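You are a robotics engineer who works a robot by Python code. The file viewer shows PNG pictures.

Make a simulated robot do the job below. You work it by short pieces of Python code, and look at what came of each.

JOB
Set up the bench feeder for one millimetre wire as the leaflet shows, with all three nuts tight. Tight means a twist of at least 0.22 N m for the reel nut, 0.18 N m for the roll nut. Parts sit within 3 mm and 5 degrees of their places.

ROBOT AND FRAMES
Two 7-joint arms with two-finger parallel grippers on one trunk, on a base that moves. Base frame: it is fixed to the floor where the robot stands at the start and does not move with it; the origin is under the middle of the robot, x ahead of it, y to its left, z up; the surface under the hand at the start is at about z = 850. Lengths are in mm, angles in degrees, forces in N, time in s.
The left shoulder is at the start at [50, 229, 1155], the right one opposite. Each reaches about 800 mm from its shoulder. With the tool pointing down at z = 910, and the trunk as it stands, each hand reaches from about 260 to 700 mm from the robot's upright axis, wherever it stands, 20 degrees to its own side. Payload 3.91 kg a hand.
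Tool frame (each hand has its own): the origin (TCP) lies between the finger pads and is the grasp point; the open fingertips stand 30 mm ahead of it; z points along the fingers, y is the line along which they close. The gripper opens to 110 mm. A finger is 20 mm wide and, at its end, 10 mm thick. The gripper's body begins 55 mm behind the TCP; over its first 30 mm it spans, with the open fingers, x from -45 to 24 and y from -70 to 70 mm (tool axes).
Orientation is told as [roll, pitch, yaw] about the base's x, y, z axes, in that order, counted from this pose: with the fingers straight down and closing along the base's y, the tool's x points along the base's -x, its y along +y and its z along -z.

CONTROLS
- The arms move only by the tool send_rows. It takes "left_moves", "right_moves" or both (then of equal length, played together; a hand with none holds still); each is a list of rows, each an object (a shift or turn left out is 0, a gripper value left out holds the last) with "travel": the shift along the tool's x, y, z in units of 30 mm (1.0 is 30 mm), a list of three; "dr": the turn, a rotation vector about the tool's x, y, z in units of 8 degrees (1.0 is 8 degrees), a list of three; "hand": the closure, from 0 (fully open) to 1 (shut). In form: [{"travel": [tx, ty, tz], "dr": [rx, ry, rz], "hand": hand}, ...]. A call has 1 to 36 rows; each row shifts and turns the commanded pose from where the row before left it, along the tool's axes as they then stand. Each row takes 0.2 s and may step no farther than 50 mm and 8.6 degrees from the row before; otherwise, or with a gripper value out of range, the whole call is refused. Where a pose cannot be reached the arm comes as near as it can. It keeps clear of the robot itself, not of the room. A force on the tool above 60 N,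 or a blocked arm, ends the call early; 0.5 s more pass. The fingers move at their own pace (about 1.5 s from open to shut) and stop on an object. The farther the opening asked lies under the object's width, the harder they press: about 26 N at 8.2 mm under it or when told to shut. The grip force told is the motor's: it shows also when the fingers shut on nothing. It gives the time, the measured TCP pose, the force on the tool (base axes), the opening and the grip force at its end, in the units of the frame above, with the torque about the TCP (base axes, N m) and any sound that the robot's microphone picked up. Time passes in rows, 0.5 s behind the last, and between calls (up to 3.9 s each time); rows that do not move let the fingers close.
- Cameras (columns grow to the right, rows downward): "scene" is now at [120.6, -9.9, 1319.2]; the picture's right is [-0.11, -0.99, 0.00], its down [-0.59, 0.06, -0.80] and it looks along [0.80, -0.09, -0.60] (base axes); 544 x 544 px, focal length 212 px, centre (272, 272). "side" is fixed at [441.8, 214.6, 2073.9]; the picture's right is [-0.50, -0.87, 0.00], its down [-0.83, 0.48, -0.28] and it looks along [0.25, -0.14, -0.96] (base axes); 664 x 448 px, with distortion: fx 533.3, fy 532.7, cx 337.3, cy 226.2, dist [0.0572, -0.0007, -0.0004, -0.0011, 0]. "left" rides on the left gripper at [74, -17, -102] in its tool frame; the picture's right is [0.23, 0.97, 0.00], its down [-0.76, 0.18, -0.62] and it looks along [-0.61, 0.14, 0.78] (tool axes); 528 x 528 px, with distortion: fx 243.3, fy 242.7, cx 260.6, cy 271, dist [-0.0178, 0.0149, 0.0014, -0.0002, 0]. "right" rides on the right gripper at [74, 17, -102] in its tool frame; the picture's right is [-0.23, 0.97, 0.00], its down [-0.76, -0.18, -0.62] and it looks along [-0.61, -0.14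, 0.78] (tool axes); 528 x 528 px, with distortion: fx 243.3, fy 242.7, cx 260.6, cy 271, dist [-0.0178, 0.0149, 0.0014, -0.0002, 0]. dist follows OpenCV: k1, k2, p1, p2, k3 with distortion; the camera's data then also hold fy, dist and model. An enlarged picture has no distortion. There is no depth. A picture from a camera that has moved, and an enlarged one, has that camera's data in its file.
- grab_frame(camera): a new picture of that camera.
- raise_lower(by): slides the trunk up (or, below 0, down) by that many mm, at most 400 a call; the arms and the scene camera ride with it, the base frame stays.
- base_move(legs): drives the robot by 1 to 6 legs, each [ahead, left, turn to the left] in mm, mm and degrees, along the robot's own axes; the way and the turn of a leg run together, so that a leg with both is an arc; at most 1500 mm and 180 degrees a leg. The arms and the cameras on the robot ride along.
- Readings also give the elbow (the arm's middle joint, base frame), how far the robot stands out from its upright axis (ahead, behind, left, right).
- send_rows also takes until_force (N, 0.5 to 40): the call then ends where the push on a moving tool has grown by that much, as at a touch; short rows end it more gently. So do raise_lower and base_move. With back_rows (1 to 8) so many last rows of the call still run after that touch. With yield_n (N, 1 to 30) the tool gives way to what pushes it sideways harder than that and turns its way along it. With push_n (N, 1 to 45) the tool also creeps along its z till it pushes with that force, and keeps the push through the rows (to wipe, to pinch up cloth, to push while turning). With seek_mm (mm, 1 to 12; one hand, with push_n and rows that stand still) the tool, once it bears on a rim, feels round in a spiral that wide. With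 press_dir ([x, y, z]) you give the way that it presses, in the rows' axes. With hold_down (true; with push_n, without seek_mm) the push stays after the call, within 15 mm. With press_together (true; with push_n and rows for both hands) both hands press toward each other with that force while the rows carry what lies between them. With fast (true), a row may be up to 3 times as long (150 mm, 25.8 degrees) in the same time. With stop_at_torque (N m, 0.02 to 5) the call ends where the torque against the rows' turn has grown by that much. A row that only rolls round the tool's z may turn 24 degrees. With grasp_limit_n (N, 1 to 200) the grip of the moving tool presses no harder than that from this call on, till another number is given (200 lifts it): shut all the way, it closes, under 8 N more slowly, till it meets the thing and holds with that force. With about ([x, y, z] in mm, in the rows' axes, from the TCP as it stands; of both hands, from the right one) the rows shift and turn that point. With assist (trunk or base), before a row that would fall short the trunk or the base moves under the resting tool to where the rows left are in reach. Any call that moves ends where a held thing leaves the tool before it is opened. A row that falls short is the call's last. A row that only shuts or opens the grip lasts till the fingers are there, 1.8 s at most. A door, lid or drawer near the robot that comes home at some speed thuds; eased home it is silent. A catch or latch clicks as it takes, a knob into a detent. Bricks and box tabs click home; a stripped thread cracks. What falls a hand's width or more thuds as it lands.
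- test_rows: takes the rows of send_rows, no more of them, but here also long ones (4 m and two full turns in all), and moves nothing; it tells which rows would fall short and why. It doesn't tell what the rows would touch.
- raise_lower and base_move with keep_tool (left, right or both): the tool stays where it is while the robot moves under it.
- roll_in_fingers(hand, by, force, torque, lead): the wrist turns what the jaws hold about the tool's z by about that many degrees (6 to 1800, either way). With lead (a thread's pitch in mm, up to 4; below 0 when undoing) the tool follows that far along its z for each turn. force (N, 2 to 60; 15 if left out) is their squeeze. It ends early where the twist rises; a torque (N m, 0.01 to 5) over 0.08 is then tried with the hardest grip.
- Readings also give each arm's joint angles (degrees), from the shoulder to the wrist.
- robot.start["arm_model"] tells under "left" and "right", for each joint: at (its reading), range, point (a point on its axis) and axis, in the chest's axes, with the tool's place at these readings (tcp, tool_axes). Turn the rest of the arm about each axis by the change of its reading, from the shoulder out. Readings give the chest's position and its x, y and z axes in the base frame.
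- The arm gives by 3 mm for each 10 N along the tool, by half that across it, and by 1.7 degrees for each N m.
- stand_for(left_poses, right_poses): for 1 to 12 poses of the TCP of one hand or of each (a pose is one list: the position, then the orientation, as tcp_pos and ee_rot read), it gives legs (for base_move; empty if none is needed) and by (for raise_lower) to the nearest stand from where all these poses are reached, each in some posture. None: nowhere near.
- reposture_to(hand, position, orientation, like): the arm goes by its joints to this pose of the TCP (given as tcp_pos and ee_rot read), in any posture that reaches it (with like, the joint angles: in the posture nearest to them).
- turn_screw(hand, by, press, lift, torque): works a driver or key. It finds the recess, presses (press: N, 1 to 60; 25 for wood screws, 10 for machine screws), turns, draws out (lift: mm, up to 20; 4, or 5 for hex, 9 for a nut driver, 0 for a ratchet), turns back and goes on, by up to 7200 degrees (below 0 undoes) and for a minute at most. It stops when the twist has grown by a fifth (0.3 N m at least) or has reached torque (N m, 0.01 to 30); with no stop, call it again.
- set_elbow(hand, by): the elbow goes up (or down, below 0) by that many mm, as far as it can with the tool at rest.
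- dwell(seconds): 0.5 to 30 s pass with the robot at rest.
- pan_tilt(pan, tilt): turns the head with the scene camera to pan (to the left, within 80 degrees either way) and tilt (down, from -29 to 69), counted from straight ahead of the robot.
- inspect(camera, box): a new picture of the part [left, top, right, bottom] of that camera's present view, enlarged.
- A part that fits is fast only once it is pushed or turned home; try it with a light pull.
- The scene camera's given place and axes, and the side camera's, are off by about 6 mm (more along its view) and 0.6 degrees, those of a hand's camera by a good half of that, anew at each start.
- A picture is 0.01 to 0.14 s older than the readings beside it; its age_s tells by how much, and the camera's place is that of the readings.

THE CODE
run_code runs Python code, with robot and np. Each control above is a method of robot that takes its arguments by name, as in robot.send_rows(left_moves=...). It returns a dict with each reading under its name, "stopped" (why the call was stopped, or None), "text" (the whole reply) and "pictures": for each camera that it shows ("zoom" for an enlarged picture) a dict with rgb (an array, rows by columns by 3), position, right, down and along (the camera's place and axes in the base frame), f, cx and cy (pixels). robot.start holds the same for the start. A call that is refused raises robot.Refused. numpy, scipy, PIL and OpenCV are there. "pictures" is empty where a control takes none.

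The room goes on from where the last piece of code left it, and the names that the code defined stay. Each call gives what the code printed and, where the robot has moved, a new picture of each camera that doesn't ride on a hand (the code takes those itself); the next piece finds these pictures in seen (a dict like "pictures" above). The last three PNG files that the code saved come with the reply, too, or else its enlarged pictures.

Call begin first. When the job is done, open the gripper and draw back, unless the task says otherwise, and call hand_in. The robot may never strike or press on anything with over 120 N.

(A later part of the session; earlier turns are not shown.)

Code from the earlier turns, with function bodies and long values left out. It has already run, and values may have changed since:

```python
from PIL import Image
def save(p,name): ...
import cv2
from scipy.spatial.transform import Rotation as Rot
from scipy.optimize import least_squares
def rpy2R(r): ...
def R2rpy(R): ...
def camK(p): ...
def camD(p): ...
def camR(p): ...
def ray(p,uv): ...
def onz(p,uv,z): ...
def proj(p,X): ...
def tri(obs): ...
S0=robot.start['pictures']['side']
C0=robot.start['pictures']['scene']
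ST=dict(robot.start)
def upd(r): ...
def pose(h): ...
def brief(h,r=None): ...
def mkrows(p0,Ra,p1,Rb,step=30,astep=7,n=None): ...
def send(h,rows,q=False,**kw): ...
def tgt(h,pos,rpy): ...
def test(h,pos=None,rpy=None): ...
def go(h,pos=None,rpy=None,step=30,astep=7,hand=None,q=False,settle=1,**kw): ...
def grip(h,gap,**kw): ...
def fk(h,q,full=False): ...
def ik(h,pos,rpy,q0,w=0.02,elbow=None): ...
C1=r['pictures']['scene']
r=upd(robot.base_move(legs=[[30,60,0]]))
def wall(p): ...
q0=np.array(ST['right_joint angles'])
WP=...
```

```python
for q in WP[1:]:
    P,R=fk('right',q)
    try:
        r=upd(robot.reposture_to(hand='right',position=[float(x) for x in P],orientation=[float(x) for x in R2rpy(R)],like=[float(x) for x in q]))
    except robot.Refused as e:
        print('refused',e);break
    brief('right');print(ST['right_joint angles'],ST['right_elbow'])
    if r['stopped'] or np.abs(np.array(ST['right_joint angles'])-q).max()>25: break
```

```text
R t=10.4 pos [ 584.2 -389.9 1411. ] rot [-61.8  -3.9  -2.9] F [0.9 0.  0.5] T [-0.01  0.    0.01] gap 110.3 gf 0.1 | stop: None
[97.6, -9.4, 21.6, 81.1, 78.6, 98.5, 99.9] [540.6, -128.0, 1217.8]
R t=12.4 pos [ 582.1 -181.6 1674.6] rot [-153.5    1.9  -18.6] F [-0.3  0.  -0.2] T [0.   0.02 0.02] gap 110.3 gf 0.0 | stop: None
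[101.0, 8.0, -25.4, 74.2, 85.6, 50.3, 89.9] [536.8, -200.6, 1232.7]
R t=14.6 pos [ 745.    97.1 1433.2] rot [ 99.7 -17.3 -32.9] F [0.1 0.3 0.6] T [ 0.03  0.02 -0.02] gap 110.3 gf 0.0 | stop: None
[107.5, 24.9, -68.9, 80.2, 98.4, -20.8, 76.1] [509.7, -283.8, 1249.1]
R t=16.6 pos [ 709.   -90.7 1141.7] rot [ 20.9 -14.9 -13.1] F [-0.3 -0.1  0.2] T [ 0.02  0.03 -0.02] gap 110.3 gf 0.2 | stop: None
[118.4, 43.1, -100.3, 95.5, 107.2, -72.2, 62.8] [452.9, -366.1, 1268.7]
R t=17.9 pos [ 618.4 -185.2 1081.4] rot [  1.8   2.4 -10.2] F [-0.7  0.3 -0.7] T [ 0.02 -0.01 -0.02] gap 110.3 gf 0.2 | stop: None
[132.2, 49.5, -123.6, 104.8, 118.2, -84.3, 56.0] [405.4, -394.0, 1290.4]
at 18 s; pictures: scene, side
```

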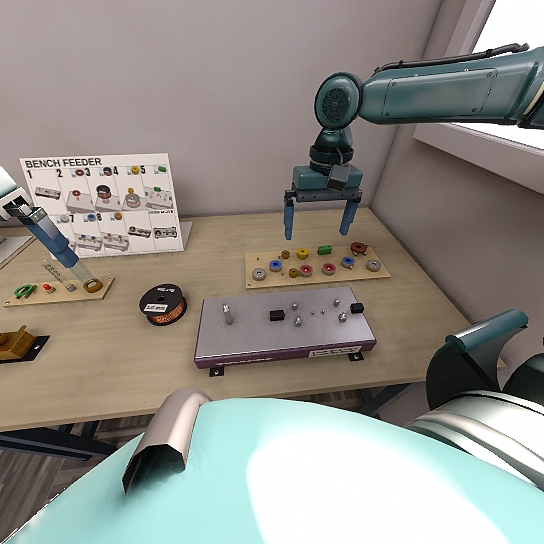

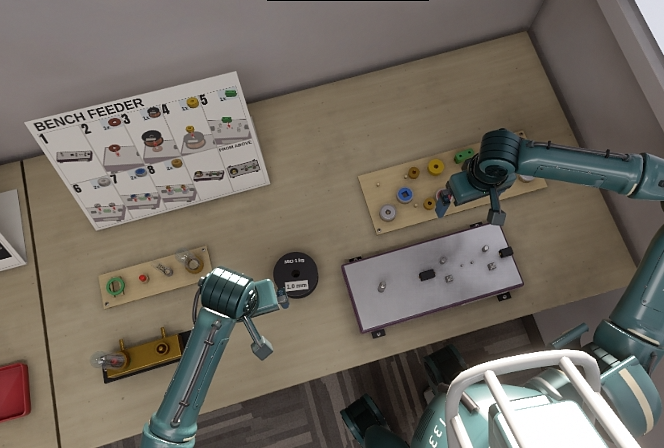

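```python
VIEWS=[]
def look(cam,X=None,half=None,mm=None,box=None,name=None,store=False):
    if X is None and box is None:
        p=robot.grab_frame(camera=cam)['pictures'][cam]
    else:
        if box is None:
            f=robot.grab_frame(camera=cam)['pictures'][cam]
            uv=proj(f,X)[0]
            if half is None: half=mm*f['f']/np.dot(np.array(X)-f['position'],f['along'])
            H,W=f['rgb'].shape[:2]
            hx=half*W/H
            cx=np.clip(uv[0],hx,W-hx);cy=np.clip(uv[1],half,H-half)
            box=[cx-hx,cy-half,cx+hx,cy+half]
        p=robot.inspect(camera=cam,box=[int(round(x)) for x in box])['pictures']['zoom']
    p=dict(p);p['cam']=cam
    if cam in('left','right'): p['tcp']=pose(cam)
    if name: save(p,name)
    if store: VIEWS.append(p)
    return p
def mosaic(ims,name,cols=2):
    ims=[np.asarray(i['rgb'] if isinstance(i,dict) else i).astype(np.uint8) for i in ims]
    H=max(i.shape[0] for i in ims);W=max(i.shape[1] for i in ims)
    rows=(len(ims)+cols-1)//cols
    M=np.zeros((rows*H,cols*W,3),np.uint8)
    for k,i in enumerate(ims): M[(k//cols)*H:(k//cols)*H+i.shape[0],(k%cols)*W:(k%cols)*W+i.shape[1]]=i
    Image.fromarray(M).save(name)
go('right',[530,-165,1020],[0,0,-14]);print(ST['right_joint angles'],ST['right_elbow'],wall(ST['right_elbow']))
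p=look('right',name='a.png')
z=look('right',[520,-165,905],mm=85,name='b.png')
print({k:v for k,v in p.items() if k!='rgb'});print({k:v for k,v in z.items() if k!='rgb'})
```

```text
R t=19.2 pos [ 528.9 -164.  1019.5] rot [ -0.6   0.  -14. ] F [-0.4 -0.4 -0.3] T [ 0.02 -0.01  0.  ] gap 110.3 gf 0.0 | stop: None
[131.3, 56.3, -125.0, 129.6, 107.4, -77.8, 78.3] [385.7, -418.7, 1268.1] 97.0354368932039
{'position': array([ 461. , -127.7, 1120.3]), 'right': array([ 0.45,  0.89, -0.01]), 'down': array([ 0.7 , -0.35,  0.62]), 'along': array([ 0.55, -0.29, -0.78]), 'f': 243.3, 'cx': 260.6, 'cy': 271.0, 'fy': 242.7, 'dist': array([-0.02,  0.01,  0.  , -0.  ,  0.  ]), 'model': 'radial', 'age_s': 0.019, 'cam': 'right', 'tcp': (array([ 528.9, -164. , 1019.5]), array([[-0.97,  0.24, -0.  ],
       [ 0.24,  0.97, -0.01],
       [ 0.  , -0.01, -1.  ]]))}
{'position': array([ 461. , -127.7, 1120.3]), 'right': array([ 0.45,  0.89, -0.01]), 'down': array([ 0.7 , -0.35,  0.62]), 'along': array([ 0.55, -0.29, -0.78]), 'f': 648.5, 'cx': 277.4, 'cy': 512.0, 'age_s': 0.019, 'cam': 'right', 'tcp': (array([ 528.9, -164. , 1019.5]), array([[-0.97,  0.24, -0.  ],
       [ 0.24,  0.97, -0.01],
       [ 0.  , -0.01, -1.  ]]))}
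at 19 s; pictures: scene, side, a.png, b.png
```

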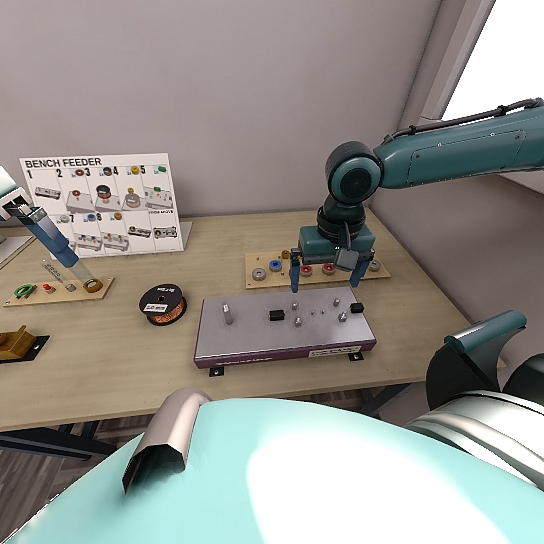

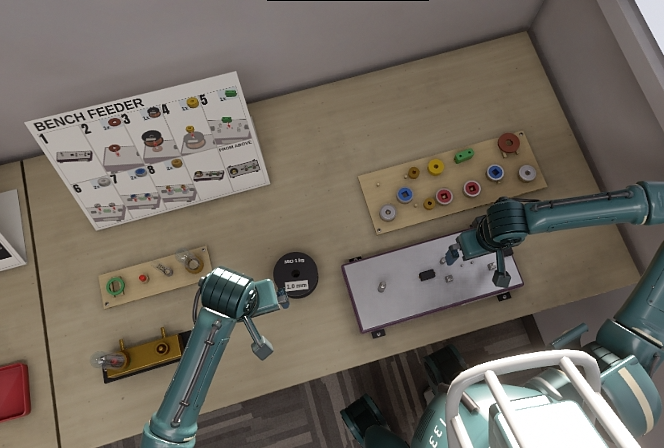

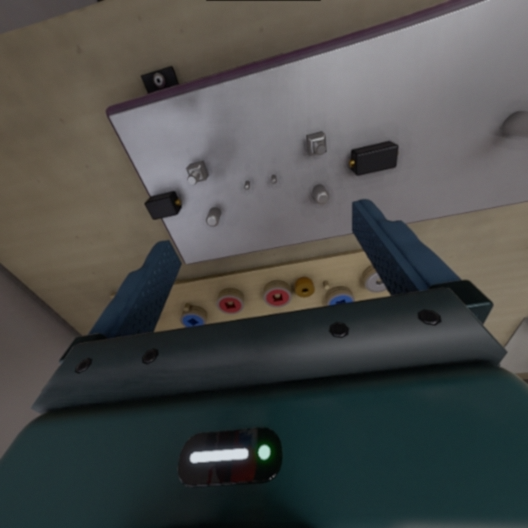

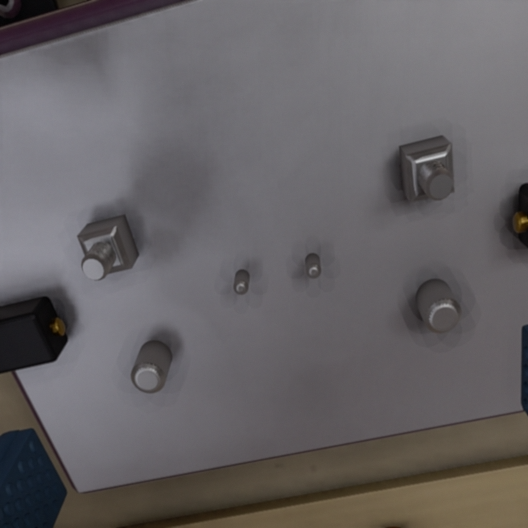

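```python
FV=[z]
ctr=np.array([520,-165,905.])
for pos,rpy in [([530,-165,1000],[0,0,-60]),([530,-165,1000],[0,0,-104]),([500,-165,1000],[0,0,-14]),([530,-165,1000],[0,0,35]),([530,-170,1000],[0,0,76])]:
    go('right',pos,rpy,settle=3);print(ST['right_joint angles'],ST['right_elbow'],wall(ST['right_elbow']))
    FV.append(look('right',ctr,mm=75))
    if wall(ST['right_elbow'])<85: break
mosaic(FV[1:3],'a.png');mosaic(FV[3:5],'b.png');mosaic(FV[5:6],'c.png',1)
```

```text
R t=21.3 pos [ 531.3 -164.8  998.1] rot [ -0.2   0.2 -59.8] F [-0.6 -0.2  0.7] T [0.02 0.   0.  ] gap 110.3 gf 0.1 | stop: None
[126.7, 57.4, -124.3, 129.9, 103.6, -76.5, 124.8] [389.7, -423.2, 1254.6] 93.61796116504854
R t=23.4 pos [ 529.4 -165.5  999.7] rot [   0.2    0.2 -104.3] F [ 0.2  0.1 -0.5] T [ 0.   -0.04 -0.01] gap 110.3 gf 0.1 | stop: None
[129.7, 56.7, -127.4, 130.3, 104.2, -74.8, 168.9] [385.6, -420.4, 1263.0] 95.36116504854371
R t=26.7 pos [ 500.3 -165.9 1001.5] rot [  0.2   0.  -14. ] F [-0.2 -0.2  0.6] T [-0.01 -0.01 -0.01] gap 110.3 gf 0.0 | stop: None
[127.3, 61.3, -122.8, 136.3, 102.6, -78.3, 82.6] [375.1, -436.2, 1249.0] 77.523786407767
Traceback (most recent call last):
  File "code13", line 8, in <module>
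    mosaic(FV[1:3],'a.png');mosaic(FV[3:5],'b.png');mosaic(FV[5:6],'c.png',1)
                                                    ~~~~~~^^^^^^^^^^^^^^^^^^^
  File "code12", line 23, in mosaic
    H=max(i.shape[0] for i in ims);W=max(i.shape[1] for i in ims)
ValueError: max() iterable argument is empty
at 27 s; pictures: scene, side, a.png, b.png
```

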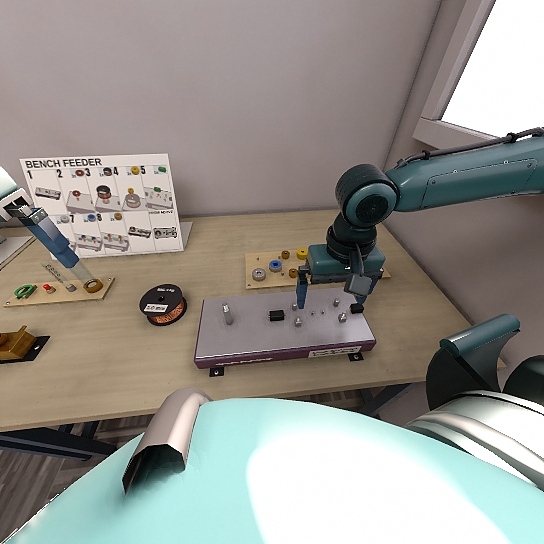

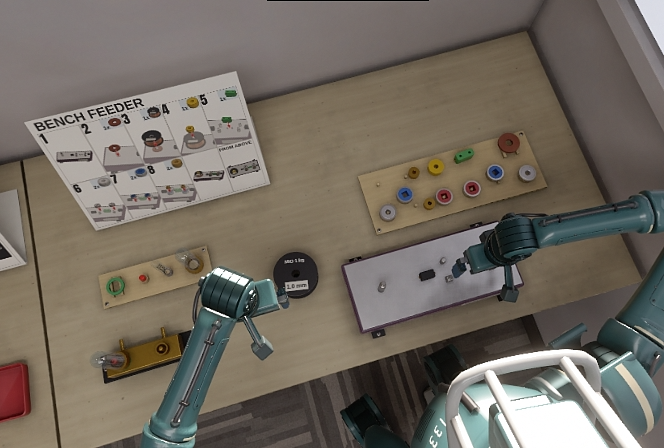

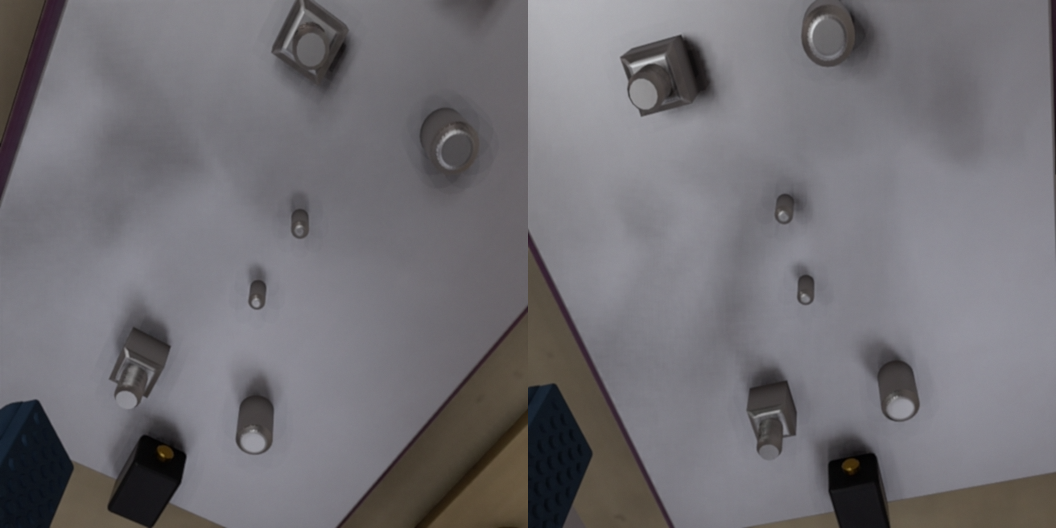

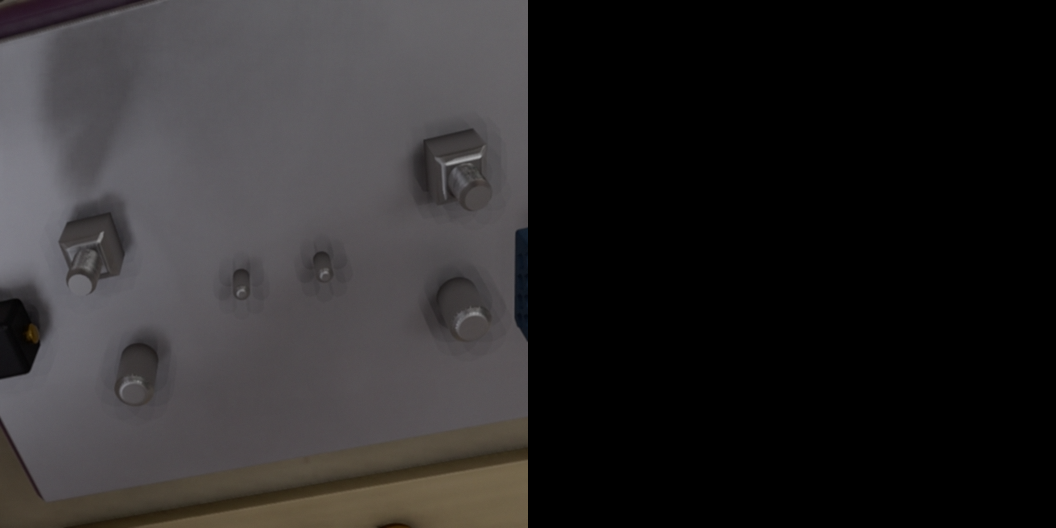

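```python
Sx=look('side',box=[520,0,664,200],name='a.png')
Cx=look('scene',box=[390,0,544,200],name='b.png')
```

```text
at 27 s; pictures: a.png, b.png
```

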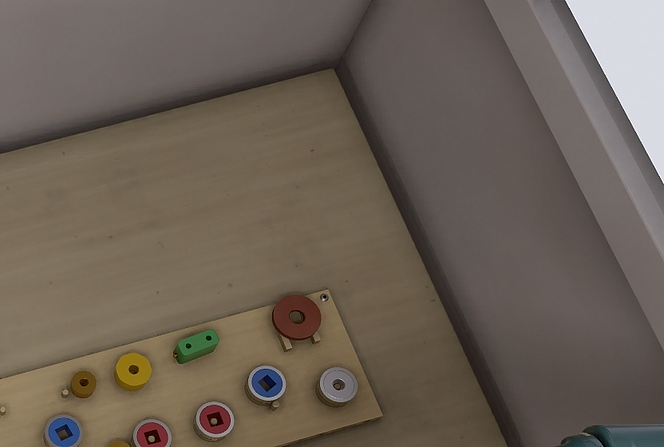

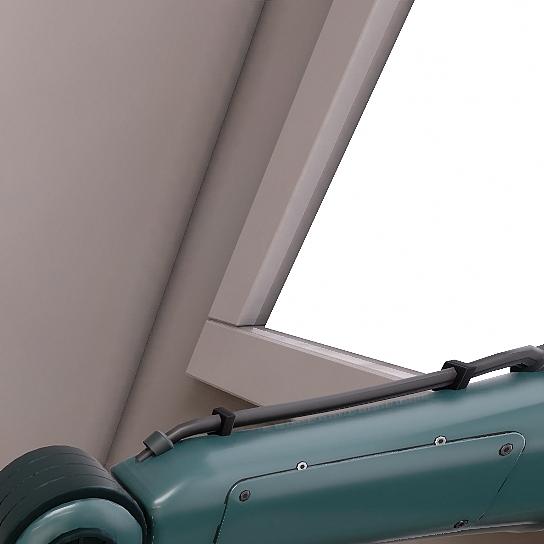

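```python
def line_from(pa,a1,a2,pb,b1,b2):
    o,d1=ray(pa,a1);_,d2=ray(pa,a2);n=np.cross(d1,d2)
    out=[]
    for b in(b1,b2):
        ob,db=ray(pb,b);t=np.dot(o-ob,n)/np.dot(db,n);out.append(ob+t*db)
    return out
for x in line_from(Sx,(483,0),(664,312),Cx,(186,373),(250,402))+line_from(Sx,(522,0),(664,250),Cx,(208,320),(395,378)): print(x,wall(x))
```

```text
[ 841.31 -614.97 1146.22] 14.854679855152458
[ 744.3  -600.06 1142.79] 6.257244819692479
[ 833.36 -606.34 1195.39] 21.341911733866397
[ 617.27 -565.   1193.06] 10.082801631477892
at 27 s; pictures: none, as the robot has not moved
```

```python
go('right',[560,-165,1020],[0,0,-14]);print(ST['right_joint angles'],ST['right_elbow'],wall(ST['right_elbow']))
r=upd(robot.base_move(legs=[[-5,80,0]])); brief('right');print(ST['robot x, y, heading'],ST['chest position'])
def predict(h,pos=None,rpy=None):
    p0,Ra,p1,Rb=tgt(h,pos,rpy);q=np.array(ST[h+'_joint angles']);w=1e9;em=0
    rv=Rot.from_matrix(Ra.T@Rb).as_rotvec()
    n=max(2,int(np.linalg.norm(p1-p0)/60)+1,int(np.degrees(np.linalg.norm(rv))/30)+1)
    for s in np.linspace(0,1,n+1)[1:]:
        q,e,el=ik(h,p0+(p1-p0)*s,R2rpy(Ra@Rot.from_rotvec(rv*s).as_matrix()),q);w=min(w,wall(el));em=max(em,e)
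    return w,em,q
def mv(h,pos=None,rpy=None,**kw):
    w,em,q=predict(h,pos,rpy)
    if (h=='right' and w<95) or em>2: raise RuntimeError('guard: wall %.0f err %.1f q %s'%(w,em,q.round()))
    r=go(h,pos,rpy,**kw)
    if h=='right' and wall(ST['right_elbow'])<105: print('!! elbow near wall',wall(ST['right_elbow']))
    return r
for pos,rpy in [([530,-165,1000],[0,0,35]),([530,-170,1000],[0,0,76]),([540,-170,1000],[0,0,130]),([550,-165,1050],[0,0,40])]:
    mv('right',pos,rpy,settle=3);print(ST['right_joint angles'],ST['right_elbow'],wall(ST['right_elbow']))
    FV.append(look('right',ctr,mm=75))
mosaic(FV[4:6],'a.png');mosaic(FV[6:8],'b.png')
```

```text
R t=27.9 pos [ 559.2 -162.6 1020.6] rot [  0.2   0.  -14. ] F [ 0.3 -0.5  0.9] T [0.03 0.03 0.01] gap 110.3 gf 0.0 | stop: None
[124.9, 55.3, -119.6, 123.2, 106.3, -79.8, 75.3] [399.6, -415.0, 1259.8] 103.93398058252427
R t=29.4 pos [ 553.8  -85.3 1019.3] rot [ -0.3   0.1 -14.1] F [ 0.8 -0.3  1. ] T [ 0.   -0.05  0.01] gap 110.3 gf 0.1 | stop: None
[181.7, 139.3, -0.2] [182.7, 138.9, 1156.1]
R t=31.7 pos [ 530.2 -163.2 1000.7] rot [ 0.1 -0.1 34.7] F [-0.6 -1.1  0.6] T [ 0.04  0.   -0.01] gap 110.3 gf 0.1 | stop: None
[124.2, 73.6, -120.9, 127.0, 98.7, -86.2, 15.7] [324.9, -382.4, 1208.3] 117.81601941747573
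R t=33.6 pos [ 529.9 -169.5 1000.1] rot [-0.1 -0.1 76.2] F [-1.  -0.1  0.6] T [ 0.02  0.03 -0.02] gap 110.3 gf 0.0 | stop: None
[121.1, 75.3, -117.4, 126.9, 97.6, -87.6, -26.6] [318.2, -383.1, 1200.8] 115.54271844660191
R t=35.9 pos [ 539.8 -172.1 1001.4] rot [  0.2   0.2 130.2] F [-0.4  0.9  0.4] T [-0.04 -0.01  0.  ] gap 110.3 gf 0.1 | stop: None
[121.1, 73.5, -118.1, 124.7, 97.8, -87.0, -81.4] [327.4, -379.9, 1206.7] 120.83786407766992
R t=39.2 pos [ 550.3 -163.  1049. ] rot [ 0.   0.2 40.2] F [-0.2 -0.6  1.1] T [-0.01  0.    0.03] gap 110.3 gf 0.1 | stop: None
[127.8, 69.6, -117.0, 120.8, 105.2, -91.5, 8.2] [335.3, -372.6, 1227.7] 129.8043689320388
at 39 s; pictures: scene, side, a.png, b.png
```

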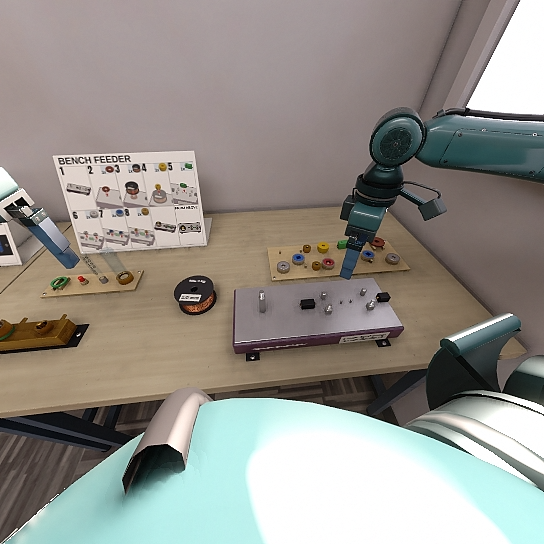

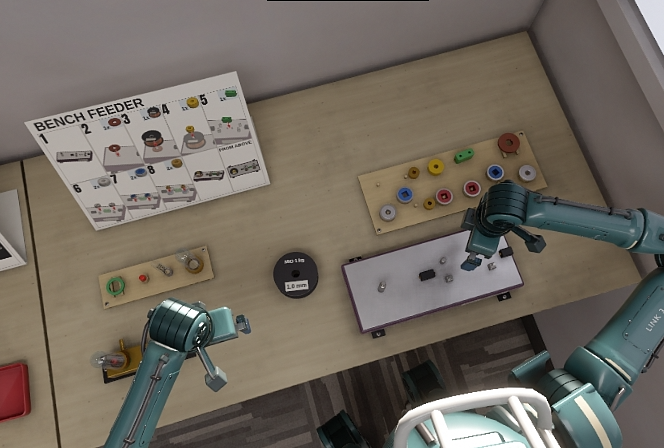

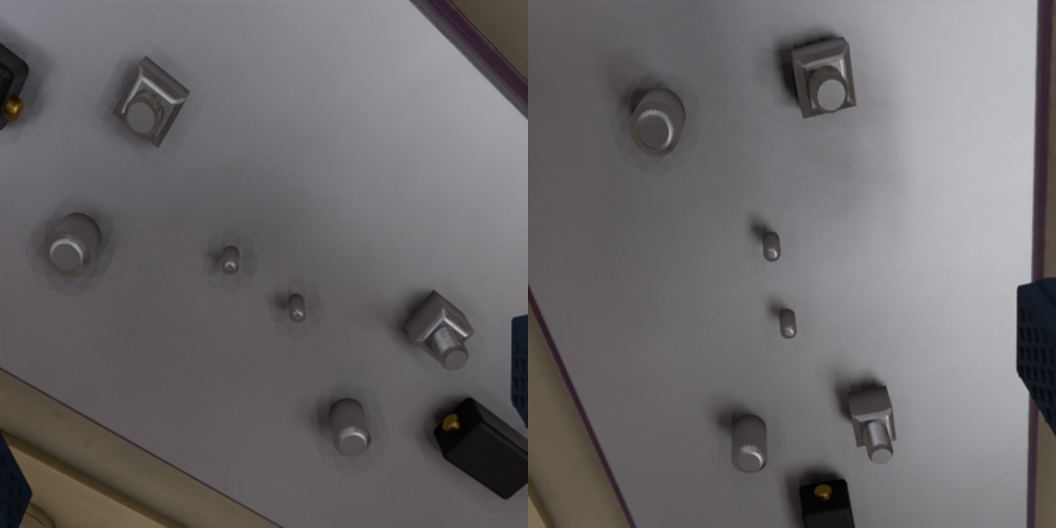

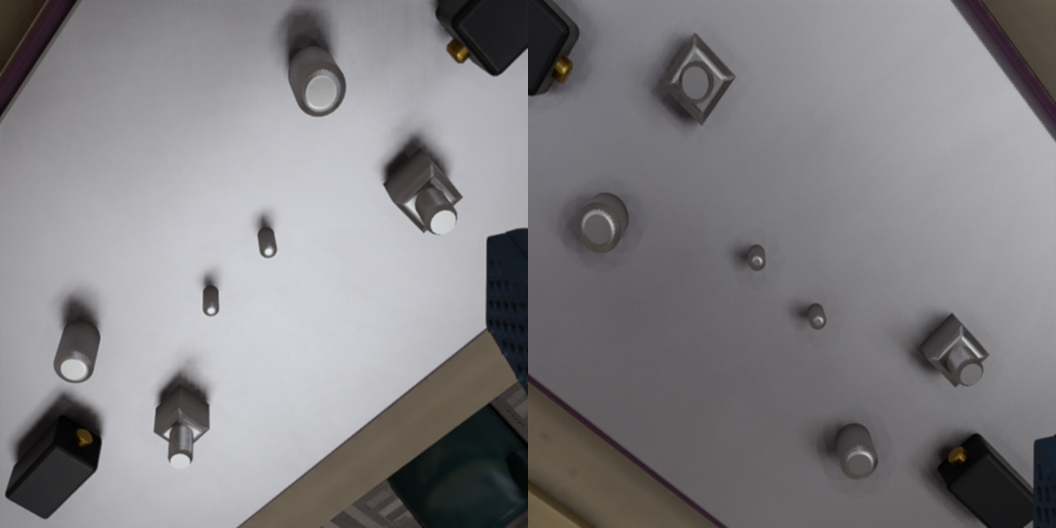

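```python
OB=[dict(studR=(93,267),pinR=(147,379),gR=(241,288),gL=(313,271),studL=(439,185),pinL=(443,317)),
dict(studL=(311,49),pinL=(455,150),gL=(300,232),gR=(257,303),studR=(127,398),pinR=(254,440)),
dict(studL=(115,94),pinL=(301,35),gL=(256,216),gR=(278,298),studR=(241,450),pinR=(373,408)),
dict(studR=(80,283),pinR=(133,392),gR=(241,293),gL=(324,275),studL=(475,196),pinL=(471,326)),
dict(studR=(141,117),pinR=(66,257),gR=(230,267),gL=(297,314),studL=(455,358),pinL=(352,442)),
dict(studR=(303,95),pinR=(126,131),gR=(244,254),gL=(260,331),studL=(353,455),pinL=(222,461)),
dict(pinR=(321,92),studR=(443,221),gR=(268,251),gL=(211,310),pinL=(74,370),studL=(180,461)),
dict(studR=(167,80),pinR=(69,229),gR=(229,261),gL=(290,321),studL=(443,374),pinL=(331,463))]
CAL={'right':np.zeros(6),'left':np.zeros(6)}
def corr(p,c=None,d=None):
    # c: mount correction in the camera's own axes (mm, deg); d: pose correction about the TCP (base axes)
    if c is None: c=CAL.get(p['cam'],np.zeros(6))
    Rc=camR(p);U,_,Vt=np.linalg.svd(Rc);Rc=U@Vt
    pos=np.array(p['position'],float)+Rc@c[:3];Rc=Rc@Rot.from_rotvec(np.radians(c[3:6])).as_matrix()
    if d is not None:
        t=p['tcp'][0] if 'tcp' in p else pos
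        D=Rot.from_rotvec(np.radians(d[3:])).as_matrix();pos=t+D@(pos-t)+d[:3];Rc=D@Rc
    q=dict(p);q.update(position=pos,right=Rc[:,0],down=Rc[:,1],along=Rc[:,2]);return q
def bundle(views,obs,cam='right',fix=None,sp=0.5,sr=0.1,spx=0.8,known={}):
    names=sorted({k for o in obs for k in o})
    X0=np.array([known[k] if k in known else tri([(corr(v),o[k]) for v,o in zip(views,obs) if k in o])[0] for k in names])
    n=len(views);m=len(names)
    def f(x):
        c=x[:6] if not fix else CAL[cam];X=x[6:6+3*m].reshape(m,3);D=x[6+3*m:].reshape(n,6);e=[x[:3]/3,x[3:6]/0.4,(D[:,:3]/sp).ravel(),(D[:,3:]/sr).ravel()]
        for k in known:
            if k in names: e.append((X[names.index(k)]-known[k])/0.1)
        for v,o,d in zip(views,obs,D):
            ks=list(o);e.append(((proj(corr(v,c,d),X[[names.index(k) for k in ks]])-np.array([o[k] for k in ks]))/spx).ravel())
        return np.concatenate(e)
    s=least_squares(f,np.concatenate([np.zeros(6),X0.ravel(),np.zeros(6*n)]))
    x=s.x;cov=np.linalg.inv(s.jac.T@s.jac)
    print('cal',x[:6],'sd',np.sqrt(np.diag(cov))[:6],'rms px',np.sqrt(np.mean(s.fun[6+6*n:]**2))*spx)
    X=x[6:6+3*m].reshape(m,3);D=x[6+3*m:].reshape(n,6)
    for i,k in enumerate(names): print(k,X[i],np.sqrt(np.diag(cov))[6+3*i:9+3*i])
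    print(D)
    return x[:6],dict(zip(names,X)),D
c,PT,D=bundle(FV,OB)
```

```text
cal [ 0.61 -1.5  -0.94 -0.36  0.07  0.32] sd [0.77 2.   2.42 0.18 0.26 0.3 ] rms px 0.46375135678454593
gL [ 527.5  -149.84  911.36] [0.25 0.27 3.6 ]
gR [ 521.55 -172.94  911.49] [0.26 0.25 3.6 ]
pinL [ 557.12 -117.99  919.31] [0.45 0.54 3.57]
pinR [ 532.03 -214.98  919.46] [0.39 0.55 3.55]
studL [ 516.84 -107.58  928.64] [0.45 0.61 3.5 ]
studR [ 491.74 -204.64  928.23] [0.52 0.52 3.49]
[[ 0.32 -0.24  0.31 -0.02 -0.   -0.02]
 [-0.05  0.25  0.28  0.01 -0.    0.02]
 [-0.16  0.21 -0.51  0.01  0.01  0.02]
 [-0.39 -0.45 -0.07 -0.03  0.04 -0.02]
 [ 0.37  0.58 -0.    0.05 -0.03 -0.04]
 [ 0.25 -0.5   0.32 -0.01 -0.03 -0.01]
 [-0.19 -0.41  0.09 -0.04  0.02 -0.03]
 [-0.16  0.57 -0.41  0.04 -0.    0.06]]
at 39 s; pictures: none, as the robot has not moved
```

```python
CAL['right']=c
for pos,rpy in [([530,-165,1010],[0,28,-14]),([510,-140,1010],[-25,0,-14]),([540,-200,1010],[22,0,-14])]:
    try: mv('right',pos,rpy,settle=3)
    except RuntimeError as e: print(e);continue
    print(ST['right_joint angles'],ST['right_elbow'],wall(ST['right_elbow']))
    FV.append(look('right',ctr+[0,0,10],mm=75))
mv('right',[560,-165,1020],[0,0,-14])
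def mark(p,pts,scale=1):
    im=np.ascontiguousarray(np.asarray(p['rgb']).astype(np.uint8))
    for X in pts:
        u=proj(corr(p),X)[0];cv2.circle(im,(int(round(u[0]*16)),int(round(u[1]*16))),16,(255,0,0),-1,cv2.LINE_AA,4)
    return im
for v in FV[8:]: print({k:proj(corr(v),X)[0].round(1) for k,X in PT.items()})
mosaic(FV[8:10],'a.png')
if len(FV)>10: mosaic(FV[10:],'b.png',1)
```

```text
R t=41.7 pos [ 530.2 -164.1 1008.7] rot [ -0.1  28.1 -14.1] F [-0.4 -0.2 -0.6] T [0.   0.   0.05] gap 110.3 gf 0.1 | stop: None
[122.3, 61.7, -127.0, 106.6, 124.2, -96.0, 51.8] [374.6, -354.4, 1232.6] 156.8223300970874
R t=43.6 pos [ 510.6 -141.5 1010.8] rot [-24.7  -0.1 -14.3] F [ 0.2 -0.2  0. ] T [ 0.02 -0.02  0.02] gap 110.3 gf 0.0 | stop: None
[127.6, 51.6, -126.1, 129.0, 101.3, -97.0, 82.3] [401.3, -324.8, 1268.4] 191.91116504854367
guard: wall 83 err 0.0 q [ 130.   89. -124.  119.  109.  -80.   43.]
R t=45.0 pos [ 559.  -164.2 1020.7] rot [ -0.1  -0.1 -13.9] F [-0.3  0.  -0.2] T [ 0.05 -0.01  0.04] gap 110.3 gf 0.1 | stop: None
{'gL': array([318.9, 265.7]), 'gR': array([239. , 281.3]), 'pinL': array([467.9, 314.5]), 'pinR': array([124.9, 376.4]), 'studL': array([451.4, 160.7]), 'studR': array([ 83.1, 237.8])}
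{'gL': array([319.7, 270.3]), 'gR': array([241.6, 271.8]), 'pinL': array([457.8, 352.4]), 'pinR': array([137.7, 341.8]), 'studL': array([453.4, 220.5]), 'studR': array([ 86.8, 235.6])}
at 45 s; pictures: scene, side, a.png
```

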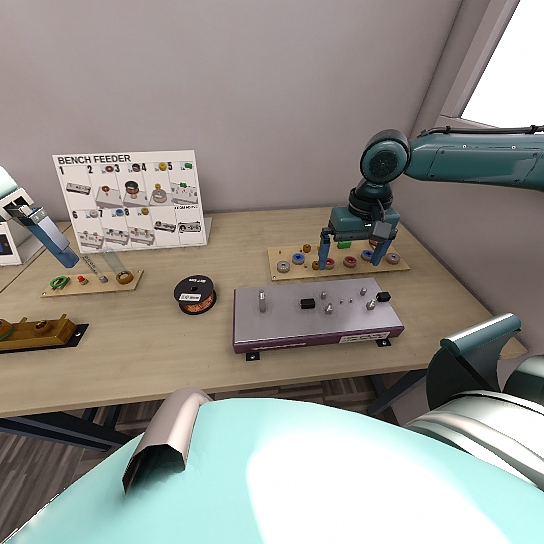

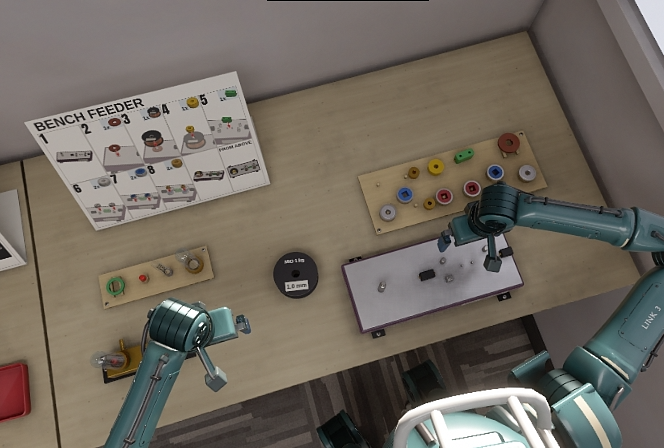

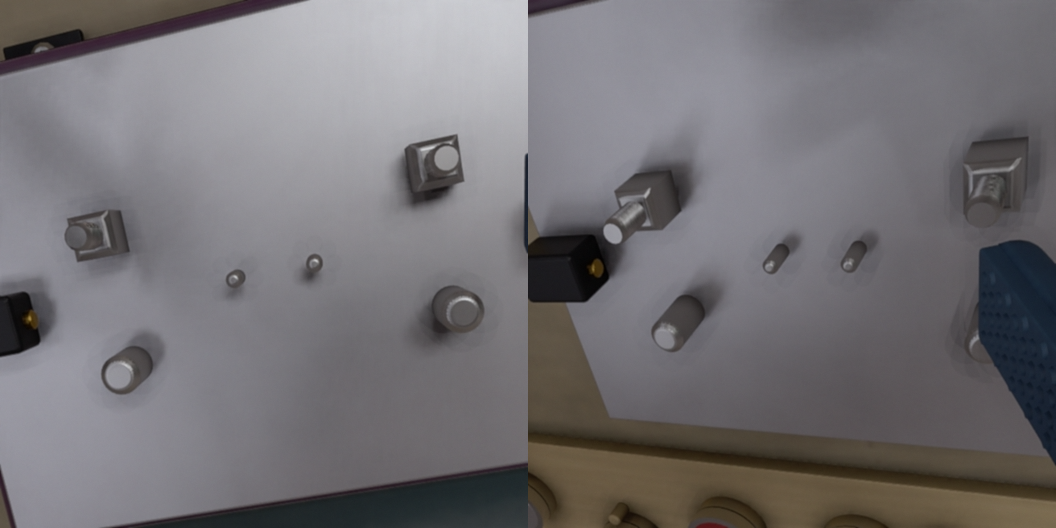

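```python
OB+= [dict(gL=(314,263),gR=(234,279),pinL=(462,312),pinR=(119,375),studL=(446,159),studR=(77,237)),dict(gL=(319,267),gR=(240,268),pinR=(136,337),studL=(453,214),studR=(84,232))]
c,PT,D=bundle(FV,OB);CAL['right']=c
BV=[]
mv('right',[720,-140,975],[0,0,-14],settle=3)
BV.append(look('right',[730,-140,870],mm=80))
mv('right',[720,-240,975],[0,0,-14],settle=3)
BV.append(look('right',[725,-240,870],mm=80))
mv('right',[690,-345,975],[0,0,-14],settle=3)
BV.append(look('right',[700,-375,870],mm=85))
print(ST['right_joint angles'],ST['right_elbow'],wall(ST['right_elbow']))
for i,n in enumerate('abc'): save(BV[i],n+'.png')
```

```text
cal [ 0.14 -1.25 -2.31 -0.42  0.28  0.16] sd [0.69 0.77 1.42 0.16 0.22 0.25] rms px 0.48580981955469094
gL [ 527.26 -149.75  911.38] [0.23 0.24 1.14]
gR [ 521.35 -173.05  911.5 ] [0.24 0.24 1.14]
pinL [ 556.93 -117.58  919.32] [0.39 0.48 1.12]
pinR [ 532.08 -215.35  919.45] [0.34 0.5  1.11]
studL [ 516.35 -107.23  928.6 ] [0.39 0.52 1.04]
studR [ 491.51 -205.13  928.42] [0.44 0.47 1.05]
[[ 0.08 -0.31  0.37 -0.03  0.02 -0.01]
 [-0.27  0.28  0.28  0.    0.02  0.02]
 [-0.34  0.28 -0.52  0.01  0.02  0.01]
 [-0.78 -0.63 -0.12 -0.04  0.07 -0.01]
 [ 0.22  0.48 -0.08  0.04 -0.01 -0.03]
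 [ 0.17 -0.62  0.21 -0.01 -0.03 -0.01]
 [-0.17 -0.45  0.05 -0.05  0.02 -0.04]
 [-0.19  0.49 -0.29  0.04  0.    0.06]
 [ 0.45  0.84 -0.08  0.06 -0.05 -0.01]
 [ 0.82 -0.37  0.17 -0.01 -0.05  0.01]]
R t=46.9 pos [ 721.7 -140.   975.7] rot [  0.1   0.1 -13.9] F [0.1 0.8 0. ] T [ 0.02 -0.02  0.05] gap 110.3 gf 0.0 | stop: None
R t=48.4 pos [ 719.3 -240.9  974.4] rot [  0.1   0.1 -14. ] F [0.3 0.3 0.6] T [-0.01 -0.03  0.03] gap 110.3 gf 0.0 | stop: None
R t=49.9 pos [ 687.8 -344.2  973.6] rot [  0.1   0.1 -13.9] F [0.1 0.3 0. ] T [-0.03 -0.01 -0.01] gap 110.3 gf 0.1 | stop: None
[111.5, 61.0, -122.4, 70.5, 104.4, -81.1, 19.3] [390.7, -354.7, 1206.7] 160.36067961165048
at 50 s; pictures: scene, side, a.png, b.png, c.png
```

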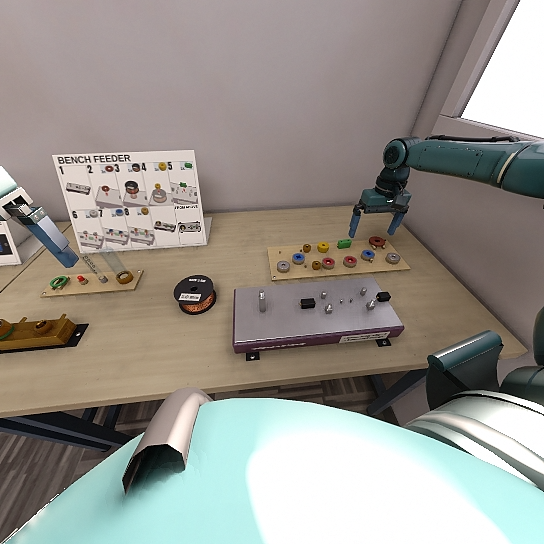

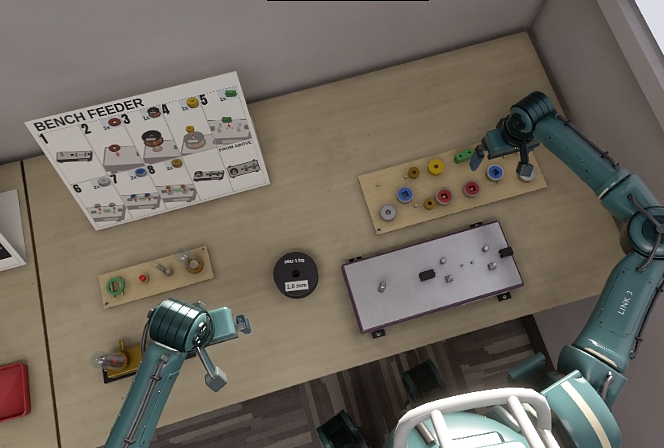

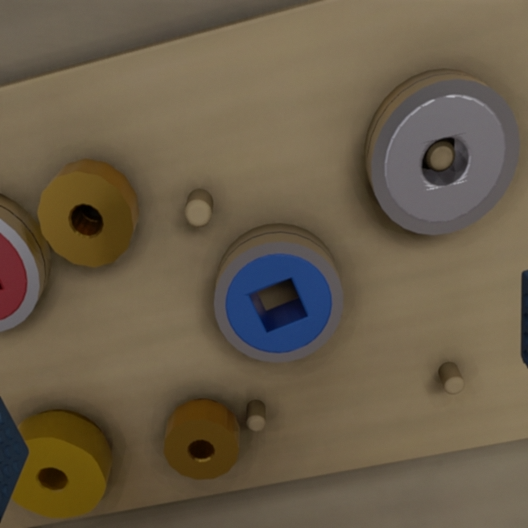

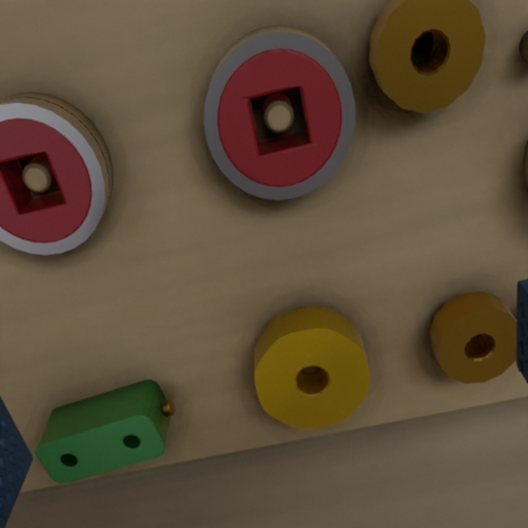

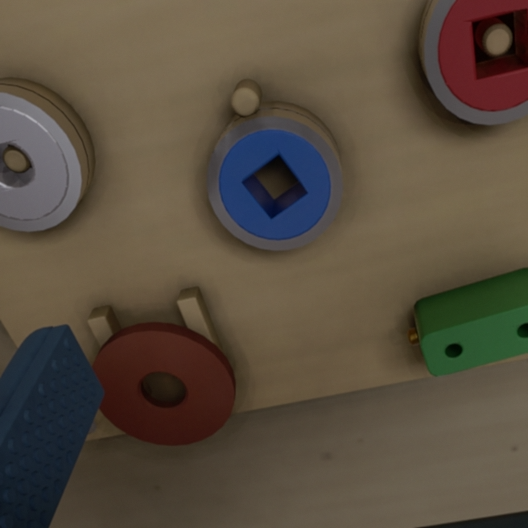

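```python
mv('right',[670,-370,975],[0,0,76],settle=3)
BV.append(look('right',[690,-400,870],mm=85))
mv('right',[730,-270,975],[0,0,76],settle=3)
BV.append(look('right',[735,-270,870],mm=80))
mv('right',[730,-150,975],[0,0,76],settle=3)
BV.append(look('right',[730,-150,870],mm=80))
print(ST['right_joint angles'],ST['right_elbow'],wall(ST['right_elbow']))
for i,n in enumerate('abc'): save(BV[3+i],n+'.png')
```

```text
R t=53.2 pos [ 670.6 -369.6  977.6] rot [-0.5  0.  75.8] F [ 0.4 -0.2  0.2] T [-0.02  0.02  0.  ] gap 110.3 gf 0.0 | stop: None
R t=54.7 pos [ 729.4 -270.6  974.7] rot [ 0.2  0.1 76.1] F [-0.6  0.   0.1] T [-0.01 -0.04 -0.02] gap 110.3 gf 0.1 | stop: None
R t=56.4 pos [ 731.4 -149.9  973.6] rot [ 0.1  0.1 76.1] F [-0.9 -1.1 -0.1] T [-0.02  0.01  0.05] gap 110.3 gf 0.0 | stop: None
[108.8, 41.2, -119.2, 76.9, 107.8, -77.7, -46.1] [465.6, -281.5, 1222.2] 249.24466019417474
at 56 s; pictures: scene, side, a.png, b.png, c.png
```

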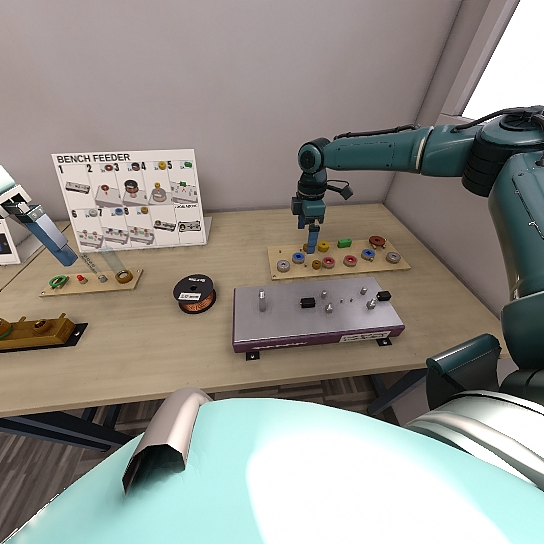

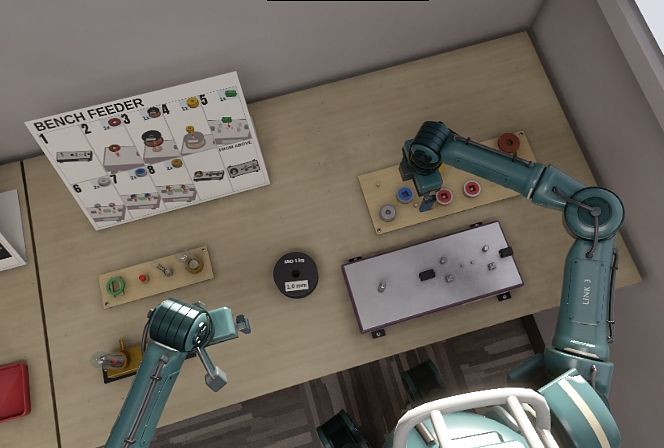

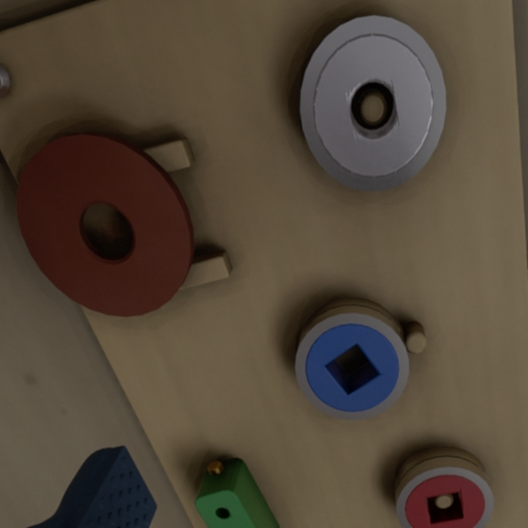

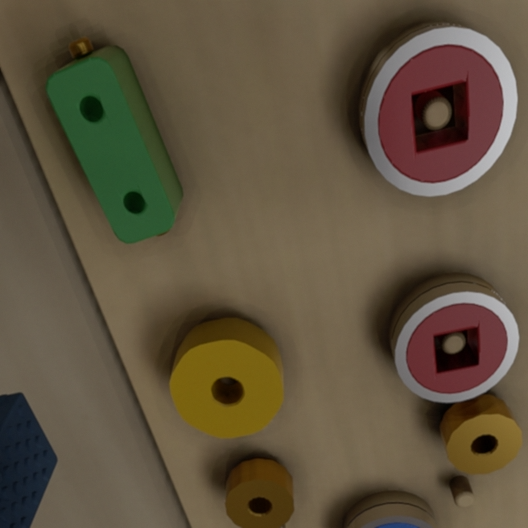

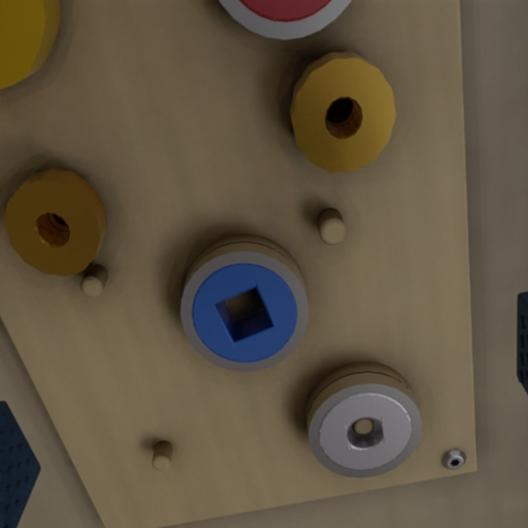

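```python
BO=[dict(greyL=(444,158),blueL=(279,304),nutB=(87,220),nutA=(201,450),yellow=(52,479),peg1=(198,211),peg2=(255,422),peg3=(452,384)),
dict(nutB=(431,51),nutA=(480,346),yellow=(312,380),gh1=(131,441),gh2=(69,459),red1=(280,120),redpeg=(279,117)),
dict(blueR=(275,186),washer=(163,389),gh2=(454,350),greyR=(15,164),peg4=(245,101)),
dict(greyR=(373,110),washer=(107,231),blueR=(352,369),gh2=(223,513),peg4=(416,342)),
dict(gh2=(92,109),gh1=(134,202),yellow=(227,390),nutB=(484,444),nutA=(259,505),red1=(457,349),redpeg=(454,344),peg1=(463,498)),
dict(nutB=(344,118),nutA=(53,229),blueL=(245,314),greyL=(365,433),peg1=(332,232),peg2=(92,287),peg3=(162,462))]
c2,PB,D=bundle(FV+BV,OB+BO)
def ortho(p,c,size=60,res=8,yaw=0,z=None,grid=True,cal=True):
    # top view: picture up = the direction at 'yaw' from base x, right = 90 deg clockwise from it
    c=np.array(c,float).copy()
    if z is not None:c[2]=z
    n=int(size*res);a=np.radians(yaw);up=np.array([np.cos(a),np.sin(a),0]);rt=np.array([np.sin(a),-np.cos(a),0])
    g=(np.arange(n)-(n-1)/2)/res
    X=c+g[None,:,None]*rt-g[:,None,None]*up
    uv=proj(corr(p) if cal else p,X.reshape(-1,3)).reshape(n,n,2).astype(np.float32)
    im=cv2.remap(np.asarray(p['rgb']).astype(np.uint8),uv[...,0],uv[...,1],cv2.INTER_CUBIC)
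    if grid:
        m=n//2
        for k in range(-int(size/2),int(size/2)+1):
            x=int(round(m+k*res));L=8 if k%5==0 else 3
            if k%10==0:L=14
            cv2.line(im,(x,0),(x,L),(255,255,255),1);cv2.line(im,(0,x),(L,x),(255,255,255),1)
        cv2.line(im,(m-6,m),(m+6,m),(255,0,0),1);cv2.line(im,(m,m-6),(m,m+6),(255,0,0),1)
    return im
CAL['right']=c2;PT.update(PB)
a=PT['pinR']+PT['studR']-PT['pinL']-PT['studL'];FY=np.degrees(np.arctan2(a[1],a[0]))+90;print('feeder yaw',FY)
mosaic([ortho(BV[3],PT['washer'],yaw=FY,res=6),ortho(BV[3],PT['greyR'],yaw=FY,res=6),ortho(BV[2],PT['blueR'],yaw=FY,res=6),ortho(BV[5],PT['blueL'],yaw=FY,res=6),ortho(BV[4],(PT['gh1']+PT['gh2'])/2,yaw=FY,res=6),ortho(BV[4],PT['yellow'],yaw=FY,res=6),ortho(BV[5],PT['nutB'],yaw=FY,res=6),ortho(BV[5],PT['nutA'],yaw=FY,res=6),ortho(BV[0],PT['greyL'],yaw=FY,res=6)],'a.png',3)
```

```text
cal [-0.14 -0.88 -1.84 -0.32  0.37  0.  ] sd [0.53 0.71 0.92 0.13 0.15 0.14] rms px 0.4367749594107374
blueL [ 741.5  -139.24  874.43] [0.5  0.43 1.27]
blueR [ 678.45 -356.74  875.41] [0.47 0.43 1.34]
gL [ 527.21 -149.85  911.62] [0.22 0.22 0.96]
gR [ 521.39 -173.1   911.74] [0.21 0.22 0.97]
gh1 [ 754.64 -305.47  884.01] [0.47 0.4  1.2 ]
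gh2 [ 751.21 -328.97  884.05] [0.45 0.38 1.15]
greyL [723.69 -80.   874.59] [0.58 0.59 1.36]
greyR [ 638.65 -421.49  873.57] [0.54 0.57 1.4 ]
nutA [ 778.25 -188.21  876.64] [0.47 0.37 1.15]
nutB [ 692.45 -176.71  876.05] [0.37 0.35 1.13]
peg1 [ 706.99 -148.54  868.69] [0.41 0.4  1.18]
peg2 [ 780.73 -167.43  870.3 ] [0.6  0.42 1.34]
peg3 [797.36 -99.58 870.72] [0.78 0.58 1.4 ]
peg4 [ 654.98 -353.44  870.33] [0.44 0.44 1.37]
pinL [ 556.71 -117.69  919.52] [0.29 0.3  0.97]
pinR [ 532.22 -215.25  919.67] [0.26 0.32 0.96]
red1 [ 689.63 -217.22  874.87] [0.37 0.37 1.19]
redpeg [ 689.68 -217.3   871.2 ] [0.37 0.37 1.2 ]
studL [ 516.22 -107.5   928.83] [0.26 0.32 0.93]
studR [ 491.75 -205.18  928.68] [0.27 0.3  0.93]
washer [ 725.87 -431.04  873.5 ] [0.69 0.57 1.43]
yellow [ 762.52 -240.9   880.98] [0.41 0.36 1.12]
[[ 0.11 -0.24  0.33 -0.02  0.02 -0.01]
 [-0.18  0.33  0.31  0.    0.01  0.02]
 [-0.19  0.24 -0.48  0.    0.01  0.  ]
 [-0.7  -0.63 -0.1  -0.04  0.06 -0.01]
 [ 0.11  0.52 -0.09  0.05 -0.01 -0.04]
 [ 0.04 -0.66  0.24 -0.01 -0.02 -0.02]
 [-0.25 -0.57  0.08 -0.05  0.02 -0.03]
 [-0.29  0.61 -0.37  0.05  0.01  0.06]
 [ 0.44  0.8  -0.06  0.06 -0.05 -0.  ]
 [ 0.91 -0.41  0.15 -0.02 -0.06  0.03]
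 [-0.37  0.09 -0.24  0.05  0.04 -0.1 ]
 [-0.36 -0.54 -0.33 -0.04  0.04 -0.02]
 [ 0.25  0.15  0.29  0.01 -0.02 -0.04]
 [-0.12  0.03 -0.18 -0.    0.01  0.04]
 [-0.16  0.03  0.42  0.02 -0.01  0.04]
 [ 0.77  0.24  0.04 -0.02 -0.06  0.09]]
feeder yaw -14.078532671957277
at 56 s; pictures: a.png
```

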